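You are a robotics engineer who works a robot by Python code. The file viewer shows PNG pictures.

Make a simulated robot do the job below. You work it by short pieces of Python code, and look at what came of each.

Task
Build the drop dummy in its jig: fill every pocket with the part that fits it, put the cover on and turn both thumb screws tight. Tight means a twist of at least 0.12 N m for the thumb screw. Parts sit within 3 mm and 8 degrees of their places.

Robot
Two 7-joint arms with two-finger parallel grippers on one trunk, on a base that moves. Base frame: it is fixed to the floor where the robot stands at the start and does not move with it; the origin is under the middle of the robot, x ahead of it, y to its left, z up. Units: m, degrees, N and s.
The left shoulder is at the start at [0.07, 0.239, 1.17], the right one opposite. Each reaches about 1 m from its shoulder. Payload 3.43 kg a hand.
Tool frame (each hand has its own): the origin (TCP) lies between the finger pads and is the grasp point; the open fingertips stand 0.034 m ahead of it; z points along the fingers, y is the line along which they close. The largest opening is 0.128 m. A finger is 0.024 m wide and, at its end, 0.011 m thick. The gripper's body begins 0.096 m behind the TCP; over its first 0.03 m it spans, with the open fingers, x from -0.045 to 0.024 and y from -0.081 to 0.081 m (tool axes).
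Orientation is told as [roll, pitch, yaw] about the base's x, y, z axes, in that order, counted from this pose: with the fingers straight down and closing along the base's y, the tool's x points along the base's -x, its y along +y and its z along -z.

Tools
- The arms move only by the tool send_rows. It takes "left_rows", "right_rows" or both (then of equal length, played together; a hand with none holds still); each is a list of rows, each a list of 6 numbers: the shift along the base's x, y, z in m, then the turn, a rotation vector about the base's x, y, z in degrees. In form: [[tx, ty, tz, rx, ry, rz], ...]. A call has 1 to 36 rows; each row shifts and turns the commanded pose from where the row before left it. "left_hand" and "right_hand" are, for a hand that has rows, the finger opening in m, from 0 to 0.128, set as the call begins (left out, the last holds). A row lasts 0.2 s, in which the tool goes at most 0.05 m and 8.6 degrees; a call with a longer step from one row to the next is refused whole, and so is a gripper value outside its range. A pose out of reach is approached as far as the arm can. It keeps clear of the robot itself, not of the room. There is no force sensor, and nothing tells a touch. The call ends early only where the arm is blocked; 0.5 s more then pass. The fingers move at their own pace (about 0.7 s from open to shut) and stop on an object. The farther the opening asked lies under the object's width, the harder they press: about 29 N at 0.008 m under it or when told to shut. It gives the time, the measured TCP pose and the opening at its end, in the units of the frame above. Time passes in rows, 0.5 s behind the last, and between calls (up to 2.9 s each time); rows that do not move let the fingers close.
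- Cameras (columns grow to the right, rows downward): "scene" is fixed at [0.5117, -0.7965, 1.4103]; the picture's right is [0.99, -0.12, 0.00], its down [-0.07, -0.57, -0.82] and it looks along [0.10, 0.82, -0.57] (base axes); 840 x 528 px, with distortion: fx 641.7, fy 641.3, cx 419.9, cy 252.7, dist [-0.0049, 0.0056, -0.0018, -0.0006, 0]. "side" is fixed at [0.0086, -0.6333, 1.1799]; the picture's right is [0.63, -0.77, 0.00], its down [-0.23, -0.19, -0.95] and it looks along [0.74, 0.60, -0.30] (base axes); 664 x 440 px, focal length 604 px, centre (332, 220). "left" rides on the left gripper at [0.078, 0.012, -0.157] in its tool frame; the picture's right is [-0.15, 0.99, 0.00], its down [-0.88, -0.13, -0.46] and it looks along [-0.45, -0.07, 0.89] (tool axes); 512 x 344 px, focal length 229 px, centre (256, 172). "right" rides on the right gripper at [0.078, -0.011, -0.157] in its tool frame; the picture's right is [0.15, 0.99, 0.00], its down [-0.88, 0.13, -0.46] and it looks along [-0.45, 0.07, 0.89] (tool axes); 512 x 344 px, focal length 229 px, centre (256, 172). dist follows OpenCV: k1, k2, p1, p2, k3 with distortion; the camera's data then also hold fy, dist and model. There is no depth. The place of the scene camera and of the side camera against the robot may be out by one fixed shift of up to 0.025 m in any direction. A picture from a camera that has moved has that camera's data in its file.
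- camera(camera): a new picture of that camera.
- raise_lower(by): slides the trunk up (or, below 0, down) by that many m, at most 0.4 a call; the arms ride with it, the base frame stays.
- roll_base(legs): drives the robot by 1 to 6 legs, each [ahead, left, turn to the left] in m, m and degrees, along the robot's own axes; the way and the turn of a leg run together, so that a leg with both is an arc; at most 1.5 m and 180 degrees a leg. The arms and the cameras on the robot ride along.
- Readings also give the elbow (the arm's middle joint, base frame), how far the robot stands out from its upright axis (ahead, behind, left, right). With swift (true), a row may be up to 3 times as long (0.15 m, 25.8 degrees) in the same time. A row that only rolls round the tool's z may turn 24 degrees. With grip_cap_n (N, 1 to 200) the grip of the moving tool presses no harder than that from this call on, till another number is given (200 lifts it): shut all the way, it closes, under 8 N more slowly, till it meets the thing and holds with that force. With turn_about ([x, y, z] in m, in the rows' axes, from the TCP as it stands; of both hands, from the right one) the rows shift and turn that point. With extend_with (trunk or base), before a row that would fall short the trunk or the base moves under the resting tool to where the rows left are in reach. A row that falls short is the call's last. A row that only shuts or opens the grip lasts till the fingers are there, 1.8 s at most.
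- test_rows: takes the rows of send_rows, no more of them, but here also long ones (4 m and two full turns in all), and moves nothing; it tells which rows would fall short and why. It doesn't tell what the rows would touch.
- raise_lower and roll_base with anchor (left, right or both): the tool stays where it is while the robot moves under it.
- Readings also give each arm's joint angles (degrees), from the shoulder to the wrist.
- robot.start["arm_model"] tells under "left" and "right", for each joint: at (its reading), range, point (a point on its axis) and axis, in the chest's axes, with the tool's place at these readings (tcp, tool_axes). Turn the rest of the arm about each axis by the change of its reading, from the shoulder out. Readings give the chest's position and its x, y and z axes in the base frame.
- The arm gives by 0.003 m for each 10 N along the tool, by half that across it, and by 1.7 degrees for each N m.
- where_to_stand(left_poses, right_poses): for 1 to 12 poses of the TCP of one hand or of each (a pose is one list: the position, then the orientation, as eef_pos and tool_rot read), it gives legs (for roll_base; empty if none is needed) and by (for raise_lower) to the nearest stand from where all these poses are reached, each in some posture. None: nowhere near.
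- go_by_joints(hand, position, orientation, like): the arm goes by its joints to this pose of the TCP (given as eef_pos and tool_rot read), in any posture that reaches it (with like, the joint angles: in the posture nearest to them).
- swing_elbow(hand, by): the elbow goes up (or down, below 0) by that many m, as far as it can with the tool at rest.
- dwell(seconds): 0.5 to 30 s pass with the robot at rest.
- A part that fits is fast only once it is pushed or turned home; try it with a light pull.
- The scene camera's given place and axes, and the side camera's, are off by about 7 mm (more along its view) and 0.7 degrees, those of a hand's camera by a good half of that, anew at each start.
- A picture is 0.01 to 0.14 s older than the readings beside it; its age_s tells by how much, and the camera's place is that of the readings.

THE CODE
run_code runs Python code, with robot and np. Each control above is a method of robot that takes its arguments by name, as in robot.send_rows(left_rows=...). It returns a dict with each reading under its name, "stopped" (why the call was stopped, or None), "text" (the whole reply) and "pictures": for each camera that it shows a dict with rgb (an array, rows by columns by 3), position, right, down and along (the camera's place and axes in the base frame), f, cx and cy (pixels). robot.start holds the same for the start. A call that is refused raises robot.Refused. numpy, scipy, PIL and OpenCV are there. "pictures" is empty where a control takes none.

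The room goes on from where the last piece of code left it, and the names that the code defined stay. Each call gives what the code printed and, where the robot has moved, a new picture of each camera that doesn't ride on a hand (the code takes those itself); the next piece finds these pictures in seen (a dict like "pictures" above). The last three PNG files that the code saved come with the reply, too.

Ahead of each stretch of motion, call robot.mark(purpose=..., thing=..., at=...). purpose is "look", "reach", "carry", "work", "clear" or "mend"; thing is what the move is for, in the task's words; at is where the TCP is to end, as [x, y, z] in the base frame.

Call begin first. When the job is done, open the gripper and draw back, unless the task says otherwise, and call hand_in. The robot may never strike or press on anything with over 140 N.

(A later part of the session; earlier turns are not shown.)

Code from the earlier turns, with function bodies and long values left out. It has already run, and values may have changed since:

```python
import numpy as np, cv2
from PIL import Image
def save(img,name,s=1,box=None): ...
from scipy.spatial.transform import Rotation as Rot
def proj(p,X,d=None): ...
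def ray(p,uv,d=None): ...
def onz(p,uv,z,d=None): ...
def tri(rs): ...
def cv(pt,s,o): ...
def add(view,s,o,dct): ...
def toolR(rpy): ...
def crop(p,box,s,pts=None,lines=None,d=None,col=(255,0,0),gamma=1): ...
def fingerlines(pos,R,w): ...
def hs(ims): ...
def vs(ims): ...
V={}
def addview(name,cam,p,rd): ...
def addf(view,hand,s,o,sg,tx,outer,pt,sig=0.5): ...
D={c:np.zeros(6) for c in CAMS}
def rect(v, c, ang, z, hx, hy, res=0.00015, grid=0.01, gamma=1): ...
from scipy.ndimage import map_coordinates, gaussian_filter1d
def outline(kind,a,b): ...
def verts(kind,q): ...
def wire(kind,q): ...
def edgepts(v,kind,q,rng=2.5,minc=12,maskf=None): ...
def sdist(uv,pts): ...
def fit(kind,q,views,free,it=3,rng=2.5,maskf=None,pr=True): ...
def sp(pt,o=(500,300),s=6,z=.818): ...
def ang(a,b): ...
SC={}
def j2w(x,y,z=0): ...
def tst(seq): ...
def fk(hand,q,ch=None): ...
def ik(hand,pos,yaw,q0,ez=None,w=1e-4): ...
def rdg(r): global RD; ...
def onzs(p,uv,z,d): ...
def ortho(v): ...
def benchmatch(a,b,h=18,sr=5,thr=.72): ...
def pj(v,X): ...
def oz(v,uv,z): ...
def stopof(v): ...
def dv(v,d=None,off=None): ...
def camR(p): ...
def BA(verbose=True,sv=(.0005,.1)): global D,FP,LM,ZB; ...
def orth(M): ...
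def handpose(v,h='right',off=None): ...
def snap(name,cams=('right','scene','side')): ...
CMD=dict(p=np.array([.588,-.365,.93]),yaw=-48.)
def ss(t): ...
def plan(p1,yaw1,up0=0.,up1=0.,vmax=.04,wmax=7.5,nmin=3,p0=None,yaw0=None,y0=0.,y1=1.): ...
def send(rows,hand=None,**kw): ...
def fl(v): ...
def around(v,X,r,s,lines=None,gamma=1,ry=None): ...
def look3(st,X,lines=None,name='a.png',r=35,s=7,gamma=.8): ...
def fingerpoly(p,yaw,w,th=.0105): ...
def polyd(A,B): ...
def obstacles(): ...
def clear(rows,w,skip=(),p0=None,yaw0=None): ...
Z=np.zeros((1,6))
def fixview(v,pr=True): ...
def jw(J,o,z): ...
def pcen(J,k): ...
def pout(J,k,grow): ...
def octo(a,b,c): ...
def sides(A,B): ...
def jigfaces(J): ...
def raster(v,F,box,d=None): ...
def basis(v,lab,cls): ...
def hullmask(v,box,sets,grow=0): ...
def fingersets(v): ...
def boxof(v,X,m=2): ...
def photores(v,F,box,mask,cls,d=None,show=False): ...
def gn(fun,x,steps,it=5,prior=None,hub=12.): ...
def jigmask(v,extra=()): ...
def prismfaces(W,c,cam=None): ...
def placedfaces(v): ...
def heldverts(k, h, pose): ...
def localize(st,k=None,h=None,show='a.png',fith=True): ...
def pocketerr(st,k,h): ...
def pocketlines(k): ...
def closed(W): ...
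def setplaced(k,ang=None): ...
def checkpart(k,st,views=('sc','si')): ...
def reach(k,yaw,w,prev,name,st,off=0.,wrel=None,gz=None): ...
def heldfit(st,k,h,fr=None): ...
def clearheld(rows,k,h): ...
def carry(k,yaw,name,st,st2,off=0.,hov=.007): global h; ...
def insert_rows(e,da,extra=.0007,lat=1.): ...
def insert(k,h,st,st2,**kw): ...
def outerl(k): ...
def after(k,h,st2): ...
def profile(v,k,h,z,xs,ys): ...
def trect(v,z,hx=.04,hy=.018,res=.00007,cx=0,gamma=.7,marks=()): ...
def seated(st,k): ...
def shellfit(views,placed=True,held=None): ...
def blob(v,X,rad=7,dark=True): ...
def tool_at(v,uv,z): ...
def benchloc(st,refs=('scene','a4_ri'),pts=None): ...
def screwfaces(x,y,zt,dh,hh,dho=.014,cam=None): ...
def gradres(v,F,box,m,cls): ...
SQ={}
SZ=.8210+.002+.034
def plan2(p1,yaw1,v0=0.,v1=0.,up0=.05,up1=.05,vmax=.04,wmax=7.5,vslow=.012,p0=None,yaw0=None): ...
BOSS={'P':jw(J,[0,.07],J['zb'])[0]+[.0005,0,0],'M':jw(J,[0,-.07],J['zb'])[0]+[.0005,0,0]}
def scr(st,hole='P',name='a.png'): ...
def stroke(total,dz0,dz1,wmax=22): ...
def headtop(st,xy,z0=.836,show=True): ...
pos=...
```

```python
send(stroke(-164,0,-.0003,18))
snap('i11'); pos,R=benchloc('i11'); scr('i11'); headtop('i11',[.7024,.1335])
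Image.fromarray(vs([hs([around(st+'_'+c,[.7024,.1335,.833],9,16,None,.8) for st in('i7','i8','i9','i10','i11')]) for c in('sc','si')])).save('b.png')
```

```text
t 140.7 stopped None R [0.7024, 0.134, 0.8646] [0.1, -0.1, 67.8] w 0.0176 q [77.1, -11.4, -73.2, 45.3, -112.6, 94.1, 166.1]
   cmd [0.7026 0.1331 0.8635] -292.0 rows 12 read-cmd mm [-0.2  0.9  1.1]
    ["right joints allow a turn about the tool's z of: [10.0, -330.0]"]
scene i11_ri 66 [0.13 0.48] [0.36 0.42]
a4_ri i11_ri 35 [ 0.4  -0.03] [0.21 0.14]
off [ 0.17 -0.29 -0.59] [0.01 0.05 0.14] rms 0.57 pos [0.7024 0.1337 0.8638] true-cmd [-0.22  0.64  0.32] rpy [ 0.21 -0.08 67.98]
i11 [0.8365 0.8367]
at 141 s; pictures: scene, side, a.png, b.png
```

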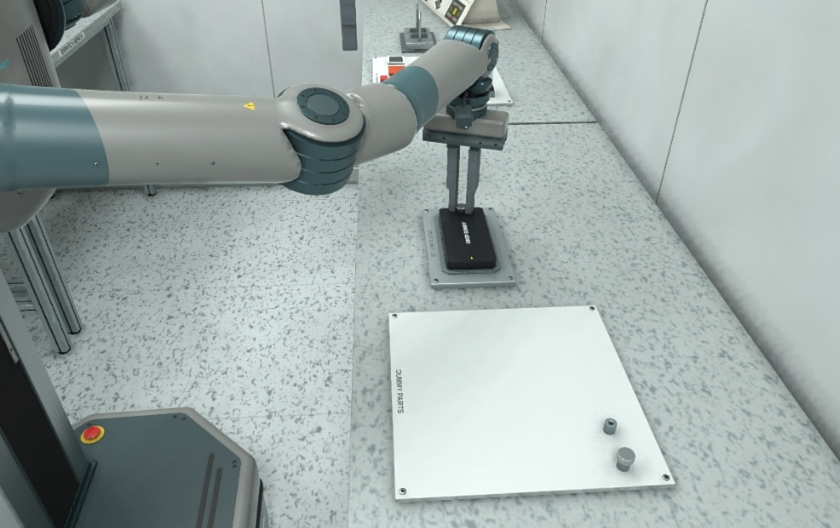

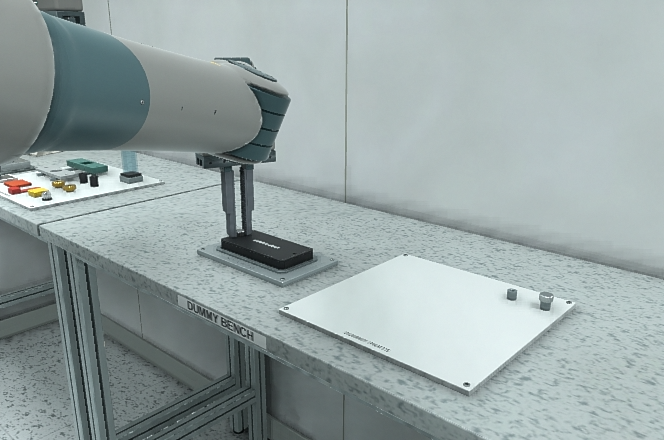

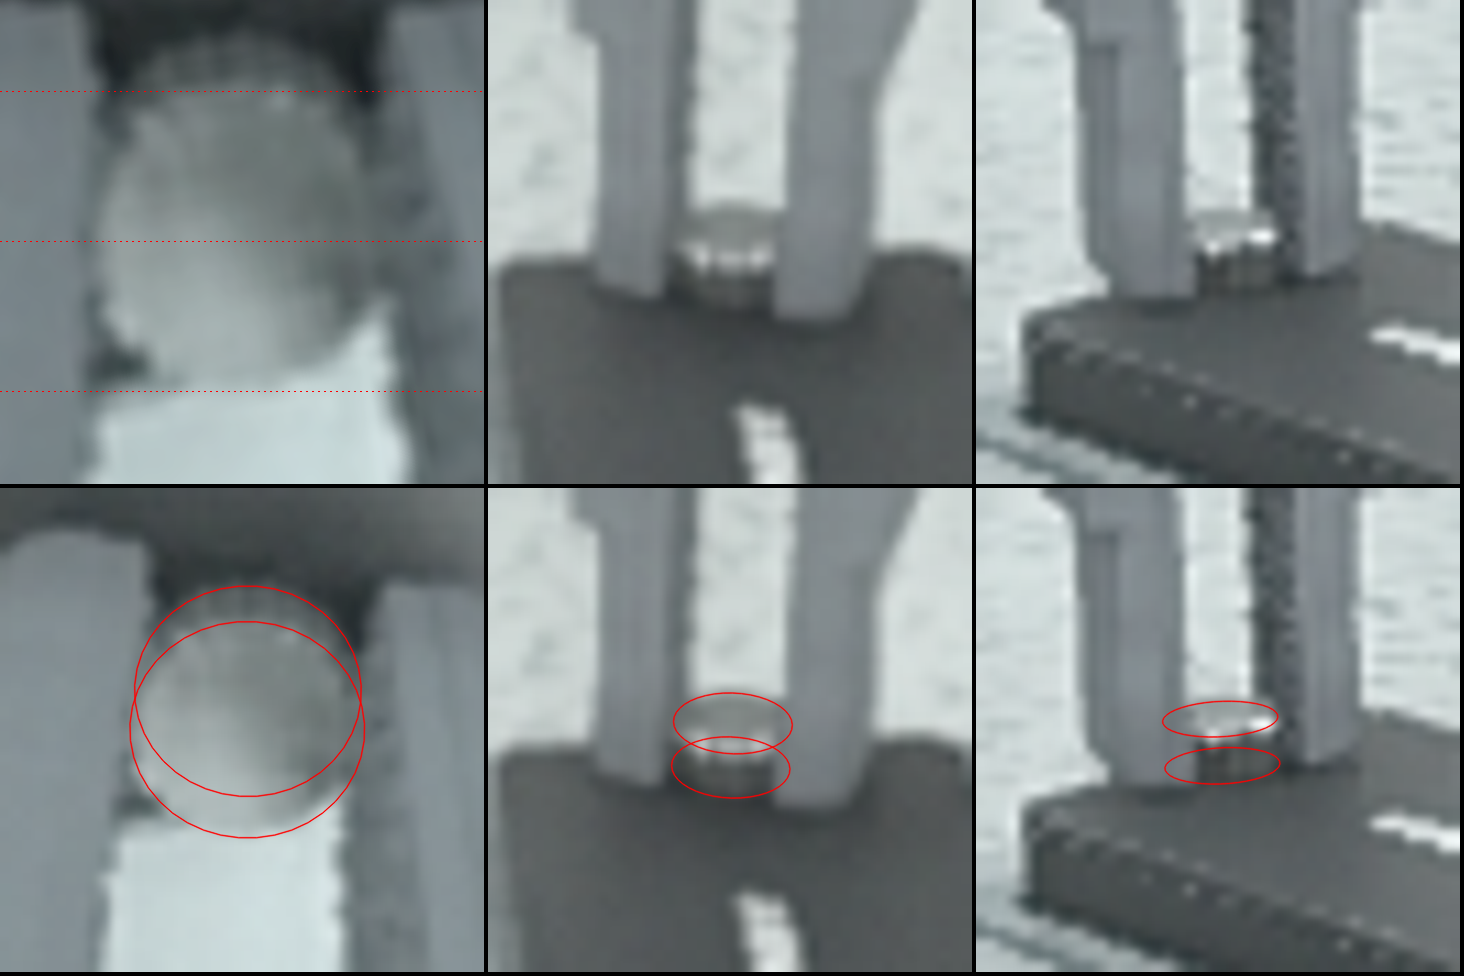

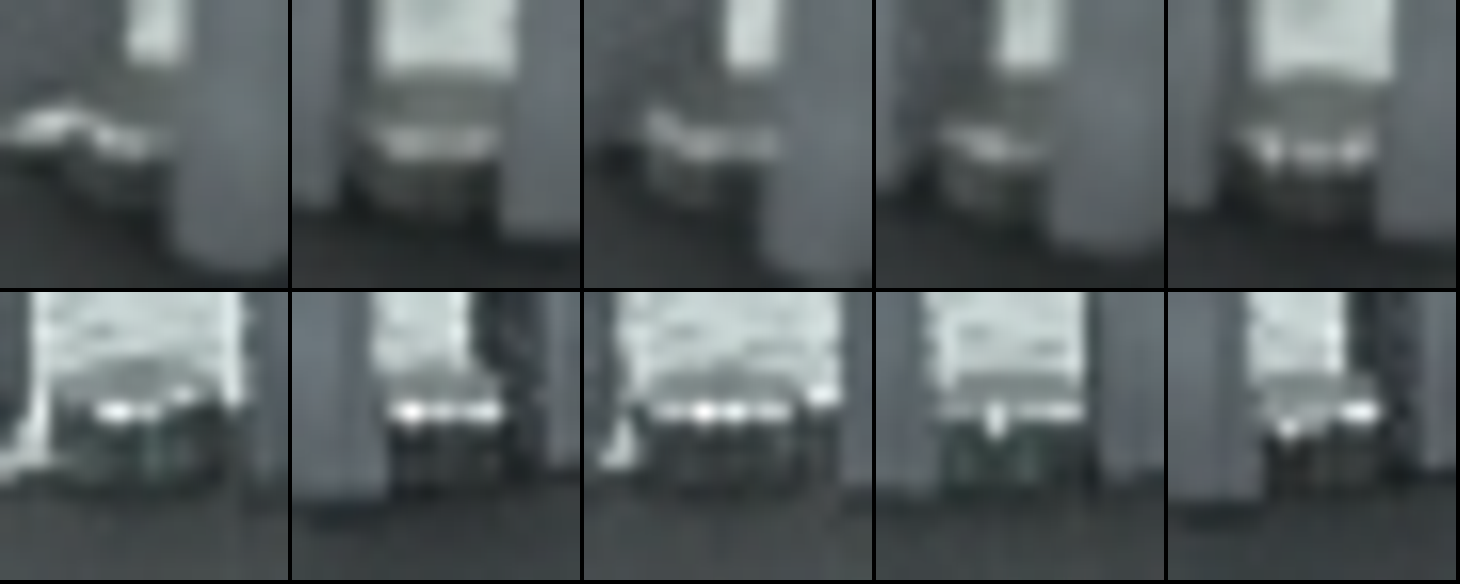

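```python
robot.mark(purpose='work',thing='first thumb screw',at=CMD['p'].round(4).tolist())
send(np.r_[Z,stroke(328,.0006,0,23.5)],.027)
snap('i12'); pos,R=benchloc('i12'); headtop('i12',[.7024,.1335])
if np.linalg.norm(pos[:2]-[.7023,.1334])<.0016:
    send(np.r_[Z,stroke(-164,-.0002,-.0003)],0,grip_cap_n=24)
    snap('i13'); pos,R=benchloc('i13'); scr('i13'); headtop('i13',[.7024,.1335])
    Image.fromarray(vs([hs([around(st+'_'+c,[.7024,.1335,.833],9,16,None,.8) for st in('i9','i10','i11','i12','i13')]) for c in('sc','si')])).save('b.png')
```

```text
t 145.1 stopped None R [0.7028, 0.1329, 0.8645] [0.1, 0.2, 36.4] w 0.0273 q [82.5, -10.8, -87.7, 44.6, -97.8, 87.2, -160.9]
   cmd [0.7026 0.1331 0.8641] 36.0 rows 17 read-cmd mm [ 0.2 -0.2  0.4]
    ["right joints allow a turn about the tool's z of: [340.0, -10.0]"]
scene i12_ri 79 [-0.35 -0.17] [0.33 0.35]
a4_ri i12_ri 13 [0.01 0.1 ] [0.08 0.12]
off [0.09 0.2  0.05] [-0.02 -0.01 -0.15] rms 0.54 pos [0.7028 0.1336 0.8642] true-cmd [0.15 0.47 0.14] rpy [ 0.16  0.21 36.23]
i12 [0.8366 0.8366]
t 148.0 stopped None R [0.7015, 0.1335, 0.8644] [0.1, -0.1, -127.4] w 0.0175 q [80.9, -10.6, -82.9, 45.5, -102.7, 89.7, 3.0]
   cmd [0.7026 0.1331 0.8636] -128.0 rows 11 read-cmd mm [-1.1  0.4  0.8]
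    ["right joints allow a turn about the tool's z of: [170.0, -170.0]"]
scene i13_ri 74 [-0.2   0.62] [0.17 0.3 ]
a4_ri i13_ri 27 [-0.05  0.36] [0.06 0.07]
off [ 0.05 -0.73 -0.39] [-0.03 -0.05  0.09] rms 0.57 pos [0.7015 0.1327 0.8639] true-cmd [-1.09 -0.37  0.28] rpy [ 1.300e-01 -6.000e-02 -1.274e+02]
i13 [0.8364 0.8364]
at 148 s; pictures: scene, side, a.png, b.png
```

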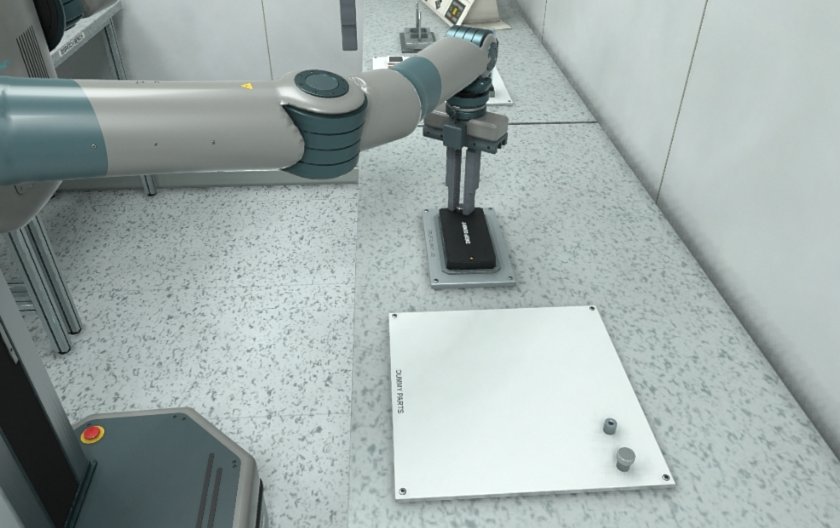

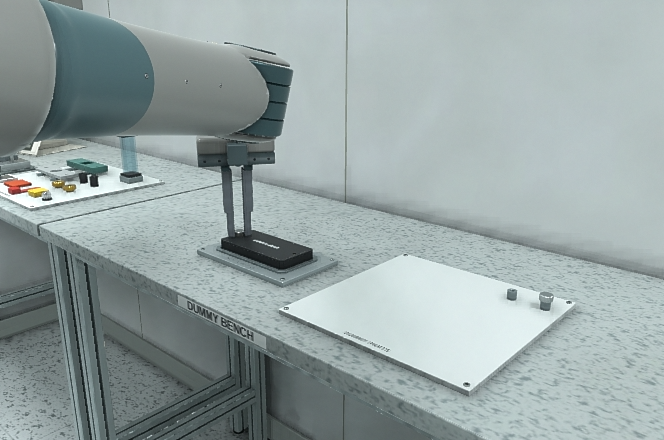

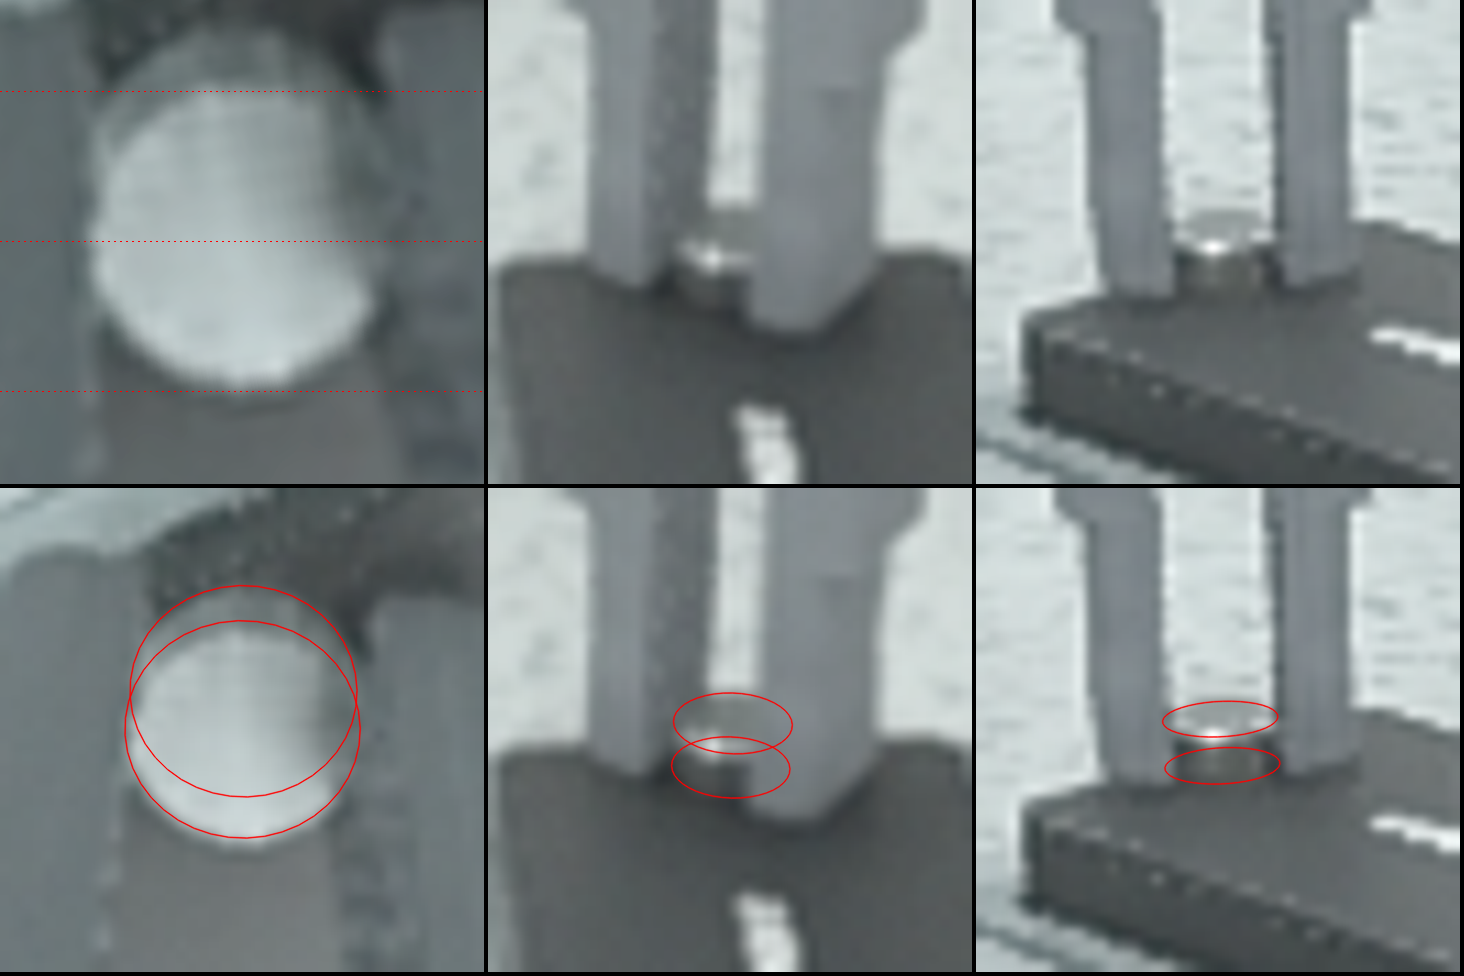

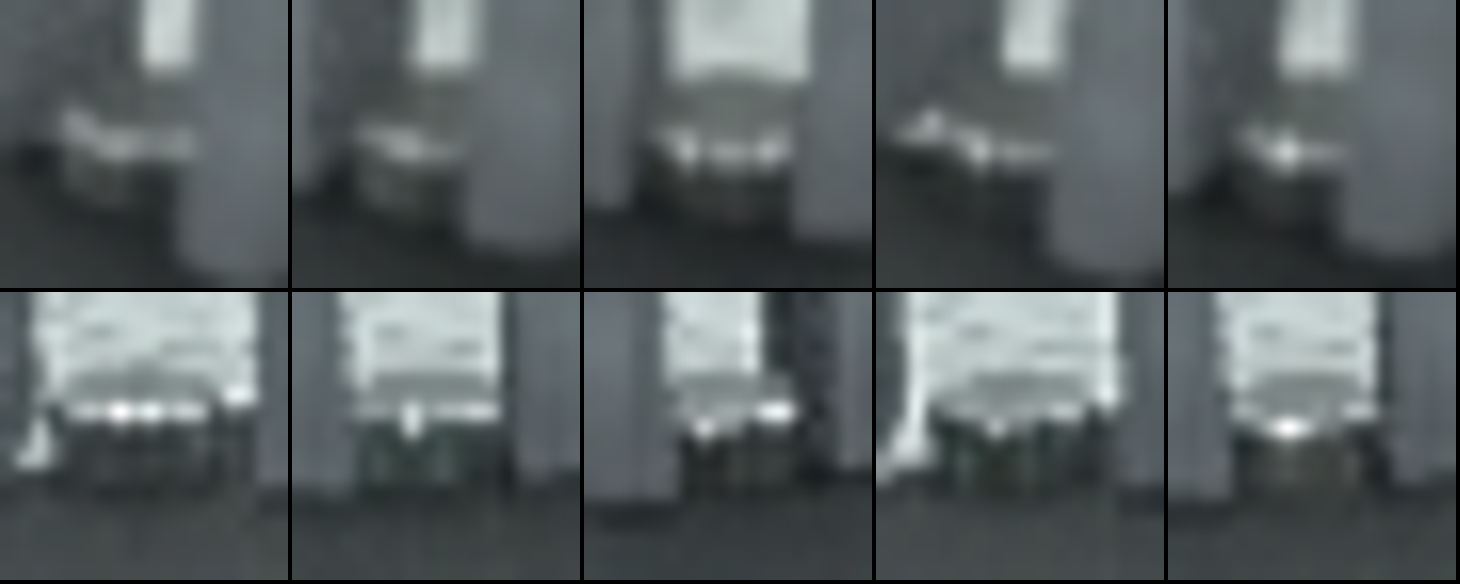

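```python
SC['s1']=np.array([.7024,.1335,.8364])
g=np.array([*SC['s2'][:2],SZ])+[-.0002,-.0004,0]
rr=plan2(g,-38,v0=.012,v1=.01,up0=.035,up1=.04,vslow=.014)
print(len(rr),robot.test_rows(right_rows=rr.tolist())['text'])
if clear(rr,.031)>.0012:
    robot.mark(purpose='clear',thing='first thumb screw',at=CMD['p'].round(4).tolist())
    send(Z,.031)
    snap('i14'); benchloc('i14'); headtop('i14',[.7024,.1335])
    robot.mark(purpose='reach',thing='second thumb screw',at=g.round(4).tolist())
    send(rr); snap('j0')
    x=SQ['s2']; look3('j0',[*x[:2],.822],wire('cyl',[*x[:2],0,x[3],0,x[2]-x[4],x[4]])+fl('j0_ri'))
    Image.fromarray(hs([crop(V['j0_si'],(205,210,330,290),8,gamma=.6),trect('j0_ri',.028,hx=.0145,hy=.0145,res=.00006,marks=(-.009,0,.009))])).save('b.png')
```

```text
20 every row is in reach
clear mm {'cover': 2.7, 'bP': 9.7, 's1': 5.6, 's2': 5.6}
t 148.7 stopped None R [0.7017, 0.1332, 0.863] [0.0, -0.2, -127.5] w 0.0314 q [80.9, -10.8, -83.0, 45.0, -102.6, 89.7, 2.8]
   cmd [0.7026 0.1331 0.8636] -128.0 rows 1 read-cmd mm [-0.9  0.1 -0.6]
    ["right joints allow a turn about the tool's z of: [170.0, -170.0]"]
scene i14_ri 73 [-1.23  0.76] [0.22 0.41]
a4_ri i14_ri 27 [-1.34  0.74] [0.12 0.2 ]
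off [ 1.   -0.33  0.41] [-0.02 -0.07 -0.06] rms 0.52 pos [0.7028 0.1331 0.8635] true-cmd [ 0.22 -0.03 -0.08] rpy [ 1.0000e-01 -1.5000e-01 -1.2757e+02]
i14 [0.8364 0.8364]
t 153.9 stopped None R [0.7939, -0.3877, 0.8574] [-0.2, 0.2, -37.6] w 0.0314 q [82.0, 29.7, -84.1, 41.4, -96.0, 86.1, -130.8]
   cmd [ 0.7945 -0.3877  0.857 ] -38.0 rows 20 read-cmd mm [-0.6 -0.   0.4]
    ["right joints allow a turn about the tool's z of: [300.0, -40.0]"]
at 154 s; pictures: scene, side, a.png, b.png
```

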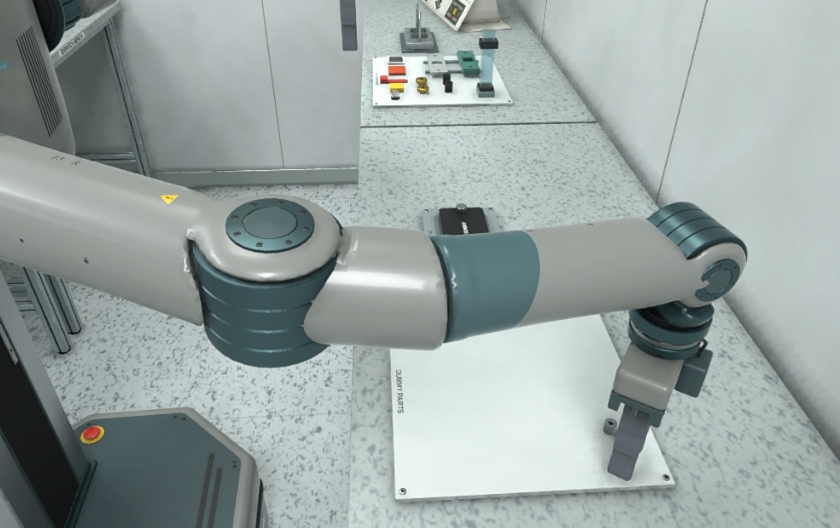

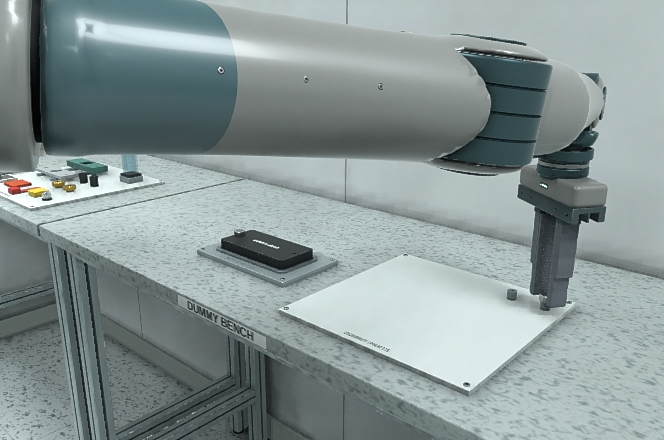

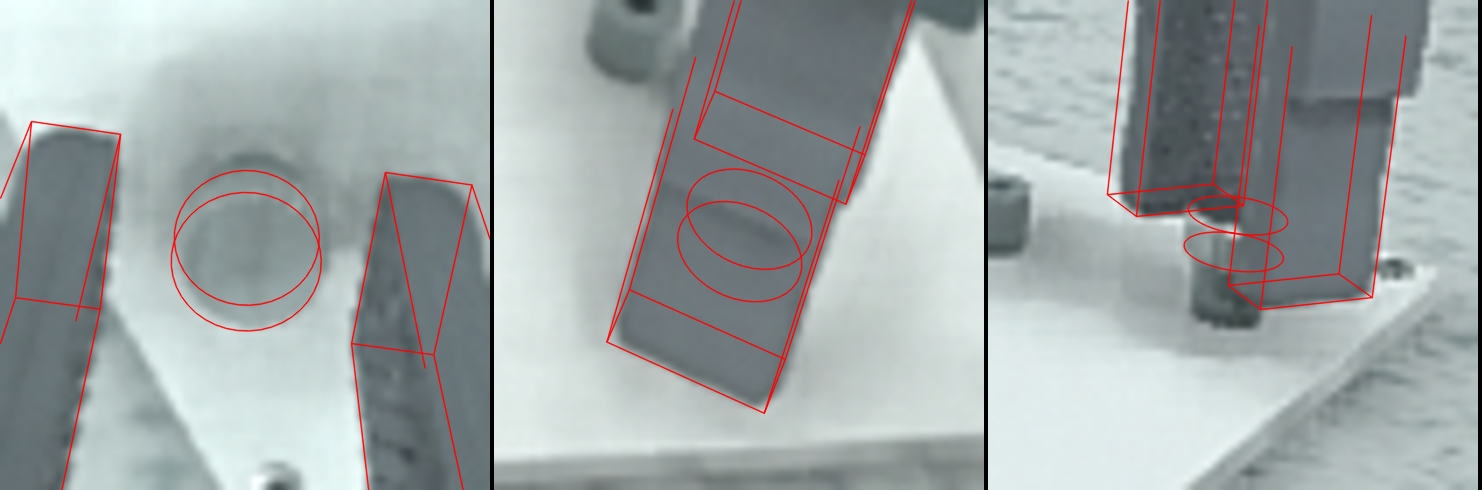

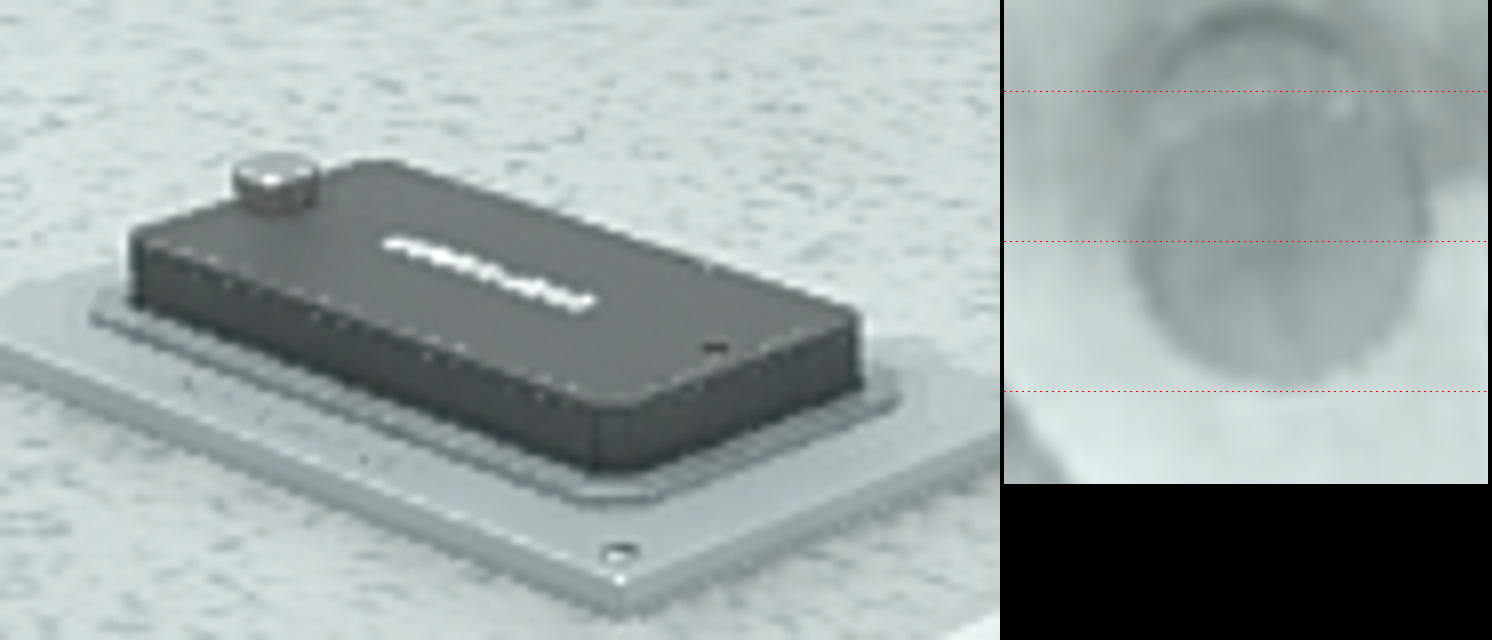

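```python
Rt=toolR([0,0,CMD['yaw']]); sh=Rt@[0,.0018,0]
robot.mark(purpose='reach',thing='second thumb screw',at=(CMD['p']+sh).round(4).tolist())
r=send([[*sh,0,0,0],[0]*6],0,grip_cap_n=24); snap('j1')
qc=fit('oct',[.699,.0635,-3.0,.0755,.1594,.8135,.0146],['i14_sc','i14_si'],[0,1,2],it=3,maskf=lambda v,p: not hullmask(v,(0,0,840,528),fingersets(v)+[verts('cyl',[.7024,.1335,0,.02,0,.828,.009])],2)[int(p[1]),int(p[0])] and p[1]<(255 if v=='i14_sc' else 256))
a=np.radians(qc[2]); holeM=qc[:2]-.07*np.array([-np.sin(a),np.cos(a)]); print('hole M by outline',holeM,'boss by model',BOSS['M'])
v='i14_ri'; print('hole M by hand camera',pj(v,[*holeM,.8281]))
if .016<r['right_width']<.021:
    t=np.array([.6947,-.0061,.8795])-[-.0005,.001,-.0005]
    rr=plan2(t,38,v0=.016,v1=.0,up0=.035,up1=.04)
    full=np.r_[[[*rr[:,:3].sum(0),0,0,rr[:,5].sum()]],[[0,0,-.014,0,0,0]],[[0,0,0,0,0,-30]]*11]
    tx=robot.test_rows(right_rows=full.tolist())['text']; print(tx)
    if 'every row' in tx:
        robot.mark(purpose='carry',thing='second thumb screw',at=[.6947,-.0061,.868])
        send(rr); snap('j2'); pos,R=benchloc('j2')
        X=pos+R@[0,0,.04]
        Image.fromarray(hs([around('j2_'+c,X,22,11,None,.6) for c in('ri','sc','si')])).save('a.png')
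        Image.fromarray(hs([trect(v,.028,hx=.02,res=.00006,marks=(-.009,0,.009)) for v in('j1_ri','j2_ri')])).save('b.png')
```

```text
t 154.9 stopped None R [0.7949, -0.3873, 0.8568] [-0.2, 0.2, -37.6] w 0.0175 q [82.0, 29.5, -84.1, 41.3, -96.0, 86.0, -130.7]
   cmd [ 0.7956 -0.3863  0.857 ] -38.0 rows 2 read-cmd mm [-0.7 -1.  -0.2]
    ["right joints allow a turn about the tool's z of: [300.0, -40.0]"]
oct [0.6981, 0.0629, -3.3718, 0.0755, 0.1594, 0.8135, 0.0146] n [9, 62] rms 0.14
hole M by outline [ 0.6940033  -0.00699418] boss by model [ 0.69473697 -0.00613003  0.82548953]
hole M by hand camera [[306.11004775 255.24044261]]
every row is in reach
t 159.1 stopped None R [0.6944, -0.007, 0.8816] [0.3, -0.1, 38.3] w 0.0175 q [83.6, 10.4, -87.3, 70.6, -96.3, 89.1, -158.1]
   cmd [ 0.6952 -0.0071  0.88  ] 38.0 rows 16 read-cmd mm [-0.8  0.1  1.6]
    ["right joints allow a turn about the tool's z of: [340.0, -10.0]"]
scene j2_ri 65 [-0.32  0.39] [0.78 0.31]
a4_ri j2_ri 2 [-0.39  0.02] [0.06 0.06]
off [ 0.49 -0.09 -0.73] [-0.01  0.14 -0.1 ] rms 0.57 pos [ 0.6951 -0.0069  0.8804] true-cmd [-0.11  0.24  0.45] rpy [ 0.36  0.05 38.09]
at 159 s; pictures: scene, side, a.png, b.png
```

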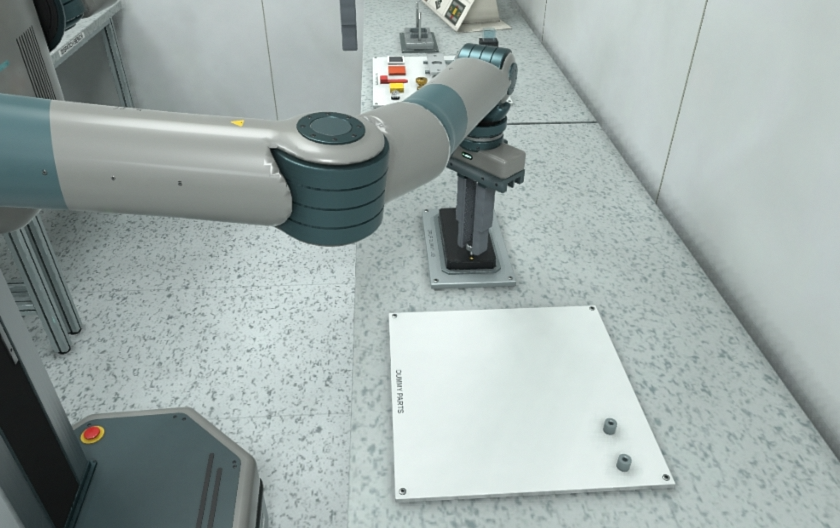

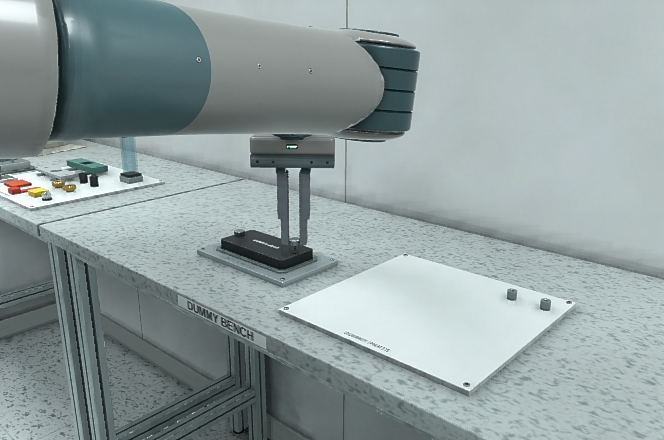

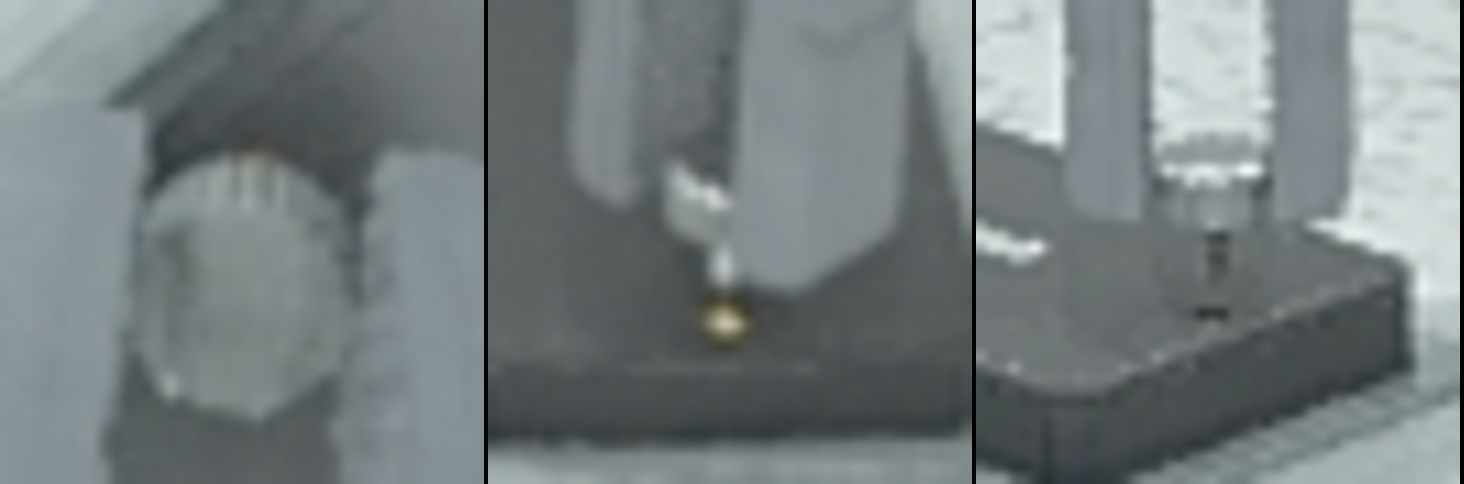

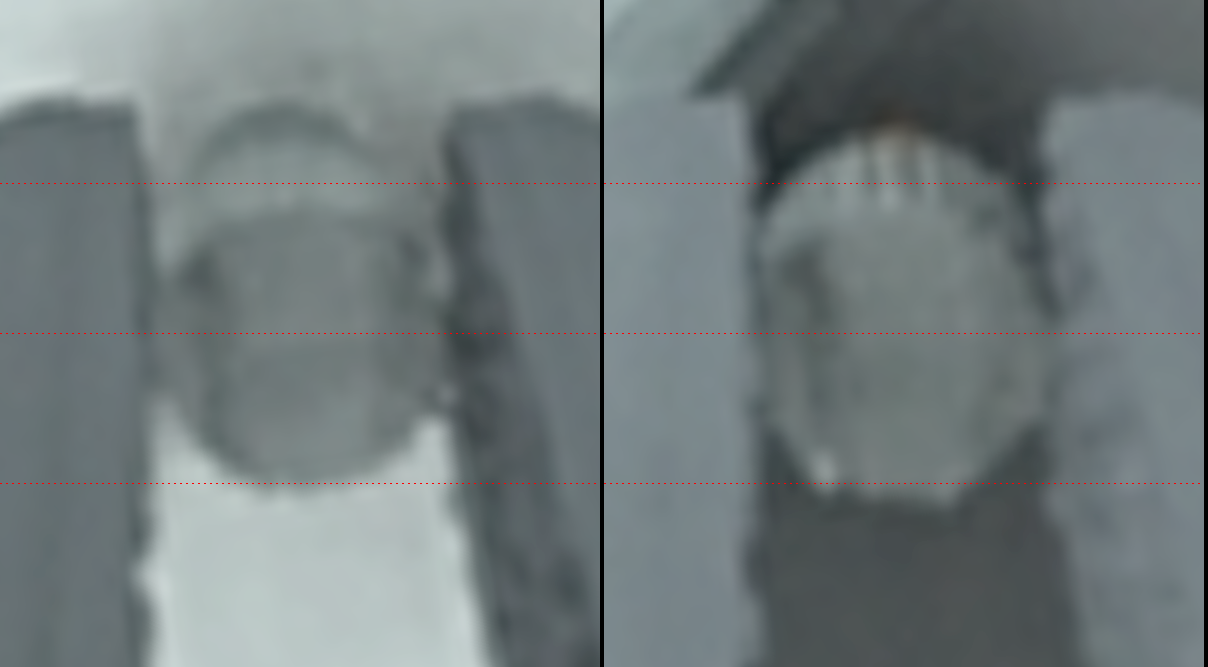

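```python
def org(v,X,r):
    u=pj(v,X)[0].round().astype(int); return (u[0]-r,u[1]-r)
os_,oi=org('j2_sc',X,22),org('j2_si',X,22)
def T(a,b): return tri([ray(V['j2_sc'],cv((a[0]-488,a[1]),11,os_),D['scene']),ray(V['j2_si'],cv((b[0]-976,b[1]),11,oi),D['side'])])
print('tip',T((722,285),(1216,275)).round(4),'hole',T((724.5,320),(1211,313)).round(4),'tip by hand',(pos+R@[-.0004,0,.046]).round(4))
for st in('i2',):
    Xi=handpose('i2_ri')[0]+handpose('i2_ri')[1]@[0,0,.04]; o2=org('i2_si',Xi,22)
    print('first screw, side px of tip/hole vs model',cv((1218-976,278),11,o2),pj('i2_si',handpose('i2_ri')[0]+handpose('i2_ri')[1]@[0,0,.046]).round(2))
print('side',cv((1216-976,275),11,oi),pj('j2_si',pos+R@[-.0004,0,.046]).round(2))
for v in('i13_ri','i14_ri','i10_ri'):
    print(v,hullmask(v,(0,0,512,344),fingersets(v))[int(pj(v,[.6945,-.0065,.8281])[0][1]),int(pj(v,[.6945,-.0065,.8281])[0][0])])
Image.fromarray(hs([rect(v,[.6945,-.0065],0,.8281,.012,.012,res=.00005,grid=.002,gamma=.6) for v in('i14_ri','i12_ri','i11_ri')])).save('a.png')
Image.fromarray(hs([rect(v,[.6945,-.0065],0,.8281,.012,.012,res=.00005,grid=.002,gamma=.6) for v in('i14_sc','j2_sc','i12_sc')])).save('b.png')
```

```text
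tip [ 0.6935 -0.0089  0.8352] hole [ 0.6945 -0.007   0.8282] tip by hand [ 0.6952 -0.0064  0.8344]
first screw, side px of tip/hole vs model (np.float64(239.0), np.float64(231.27272727272728)) [[239.24 231.47]]
side (np.float64(294.8181818181818), np.float64(250.0)) [[294.58 250.02]]
i13_ri True
i14_ri True
i10_ri True
at 159 s; pictures: a.png, b.png
```

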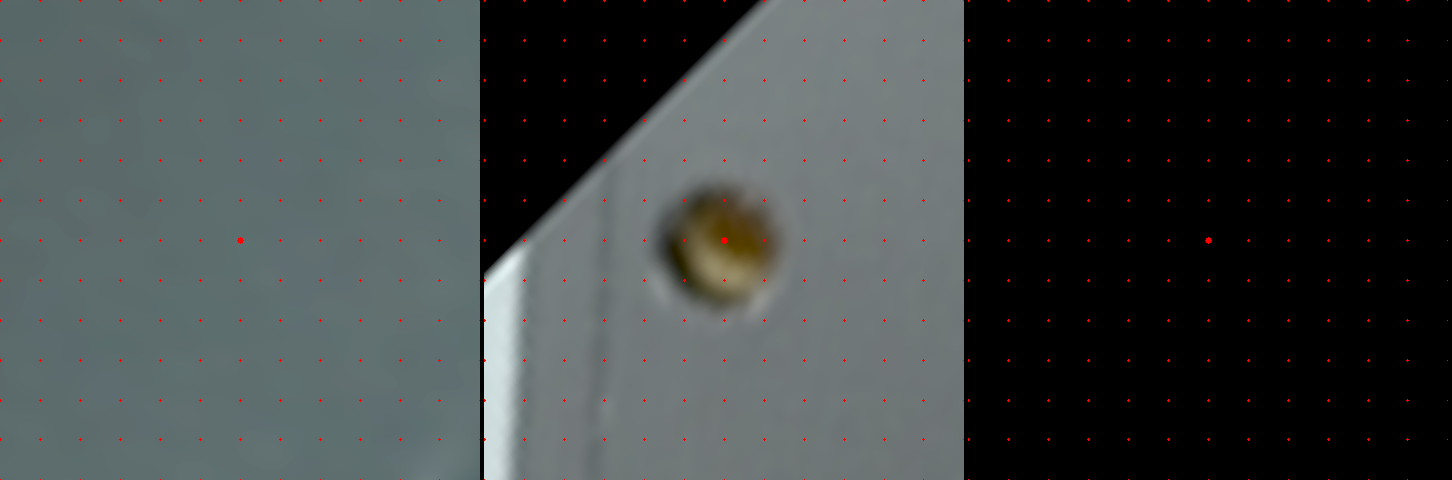

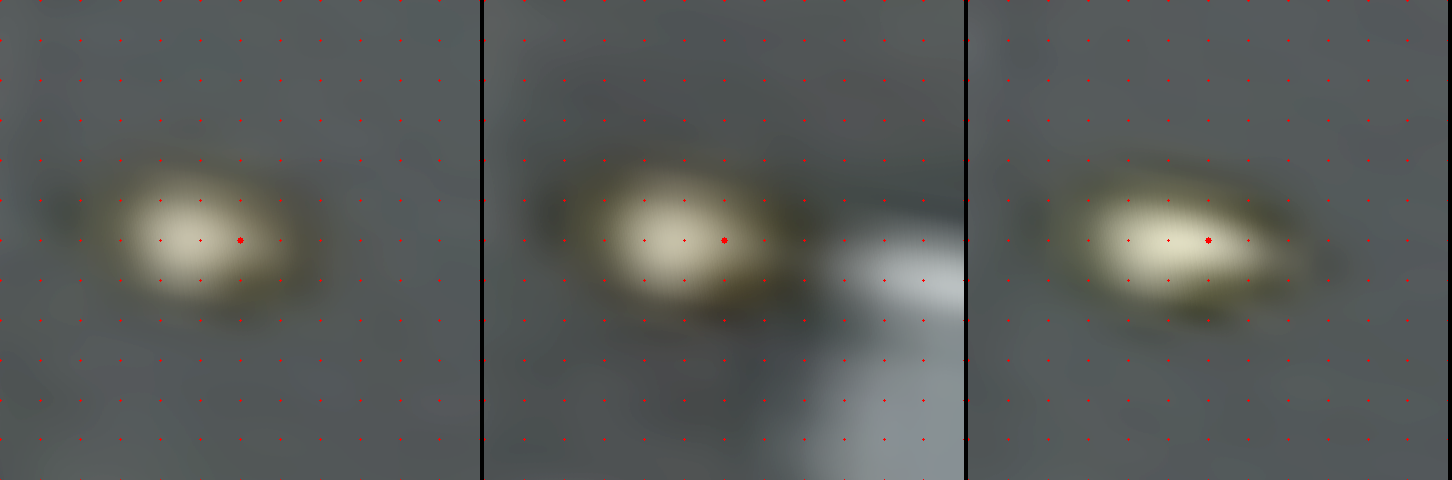

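```python
def screwlines(st,x0,tilt=0):
    pos,R=handpose(st+'_ri'); Rr=Rot.from_rotvec([0,np.radians(tilt),0]).as_matrix(); out=[]
    for d,z0,z1 in((.018,-.004,.004),(.004,.004,.014)):
        W=verts('cyl',[0,0,0,d,0,z0,z1-z0])@Rr.T+[x0,0,.032]; out+=closed(W@R.T+pos)
    return out
rowsI=[]
for st,x0 in(('i2',.0001),('j2',-.0004)):
    Xs=handpose(st+'_ri')[0]+handpose(st+'_ri')[1]@[0,0,.038]
    rowsI.append(hs([around(st+'_sc',Xs,11,17,None,.7),around(st+'_sc',Xs,11,17,screwlines(st,x0),.7),around(st+'_si',Xs,11,17,None,.7),around(st+'_si',Xs,11,17,screwlines(st,x0),.7)]))
Image.fromarray(vs(rowsI)).save('a.png')
Image.fromarray(hs([around(st+'_ri',handpose(st+'_ri')[0]+handpose(st+'_ri')[1]@[0,0,.032],15,16,screwlines(st,x0)[:2],.7) for st,x0 in(('i2',.0001),('j1',-.0004),('j2',-.0004))])).save('b.png')
```

```text
at 159 s; pictures: a.png, b.png
```

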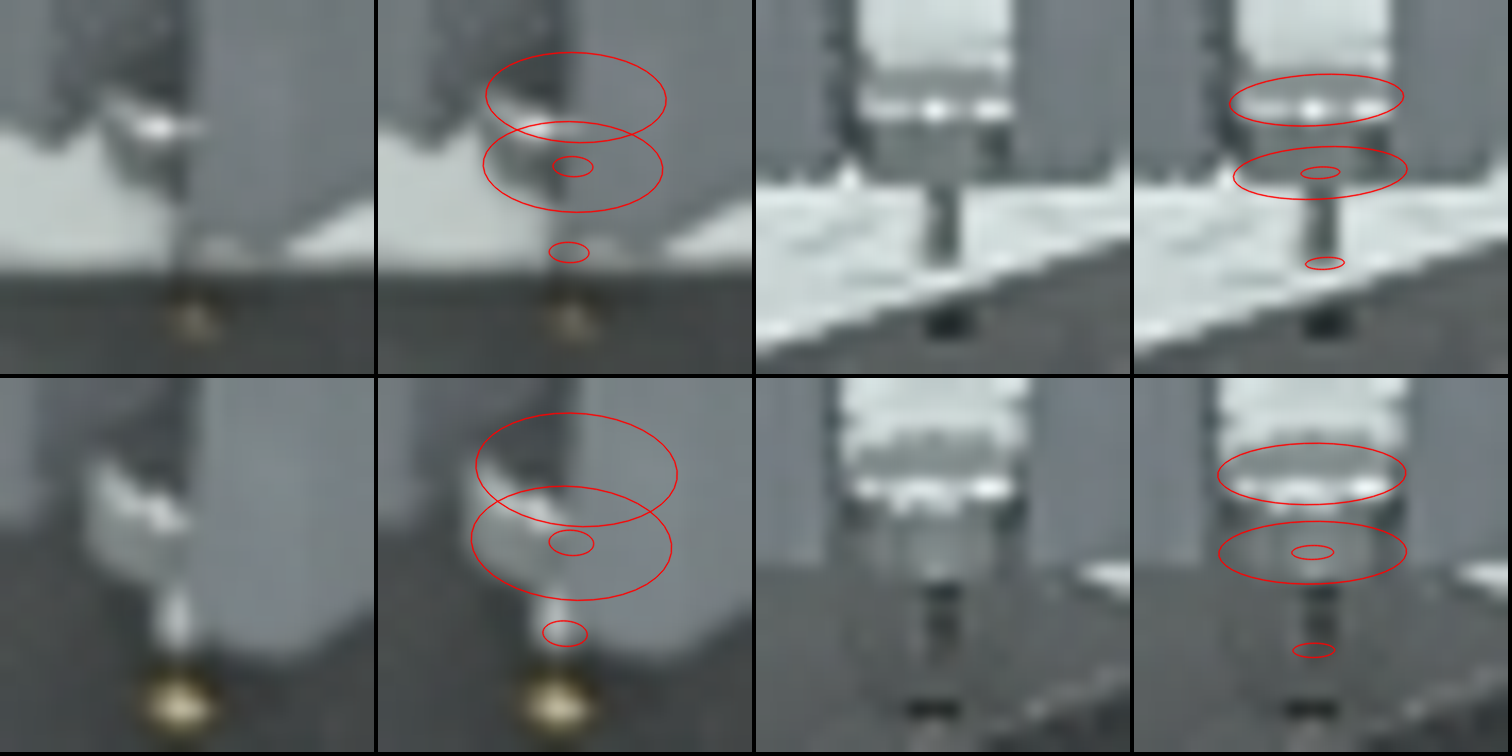

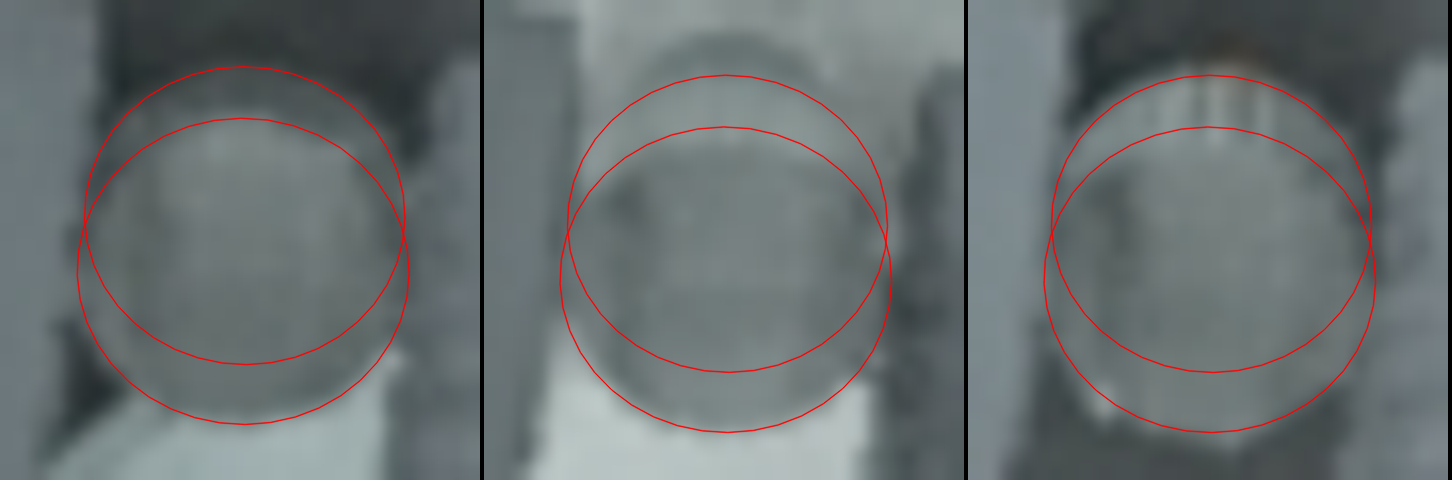

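```python
send([[-.0002,.0005,-.002,0,0,0],[-.0001,.0002,-.003,0,0,0],[0,0,-.003,0,0,0],[0,0,-.0025,0,0,0],[0,0,-.002,0,0,0],[0,0,-.001,0,0,0]])
BOSS['M']=np.array([.6945,-.0066,.8255])
snap('j3'); pos,R=benchloc('j3'); scr('j3','M'); headtop('j3',BOSS['M'][:2],.839)
```

```text
t 160.6 stopped None R [0.6941, -0.0067, 0.8668] [0.2, -0.1, 38.3] w 0.0175 q [82.7, 10.2, -87.8, 70.1, -97.1, 88.1, -158.3]
   cmd [ 0.6949 -0.0064  0.8665] 38.0 rows 6 read-cmd mm [-0.8 -0.3  0.3]
    ["right joints allow a turn about the tool's z of: [340.0, -10.0]"]
scene j3_ri 52 [-0.14 -0.4 ] [0.26 0.26]
a4_ri j3_ri 2 [-0.11 -0.26] [0.07 0.05]
off [0.52 0.07 0.07] [-0.02  0.2  -0.03] rms 0.58 pos [ 0.6947 -0.0066  0.8669] true-cmd [-0.15 -0.22  0.4 ] rpy [ 0.3   0.08 38.13]
j3 [0.8435 0.8436]
at 161 s; pictures: scene, side, a.png
```

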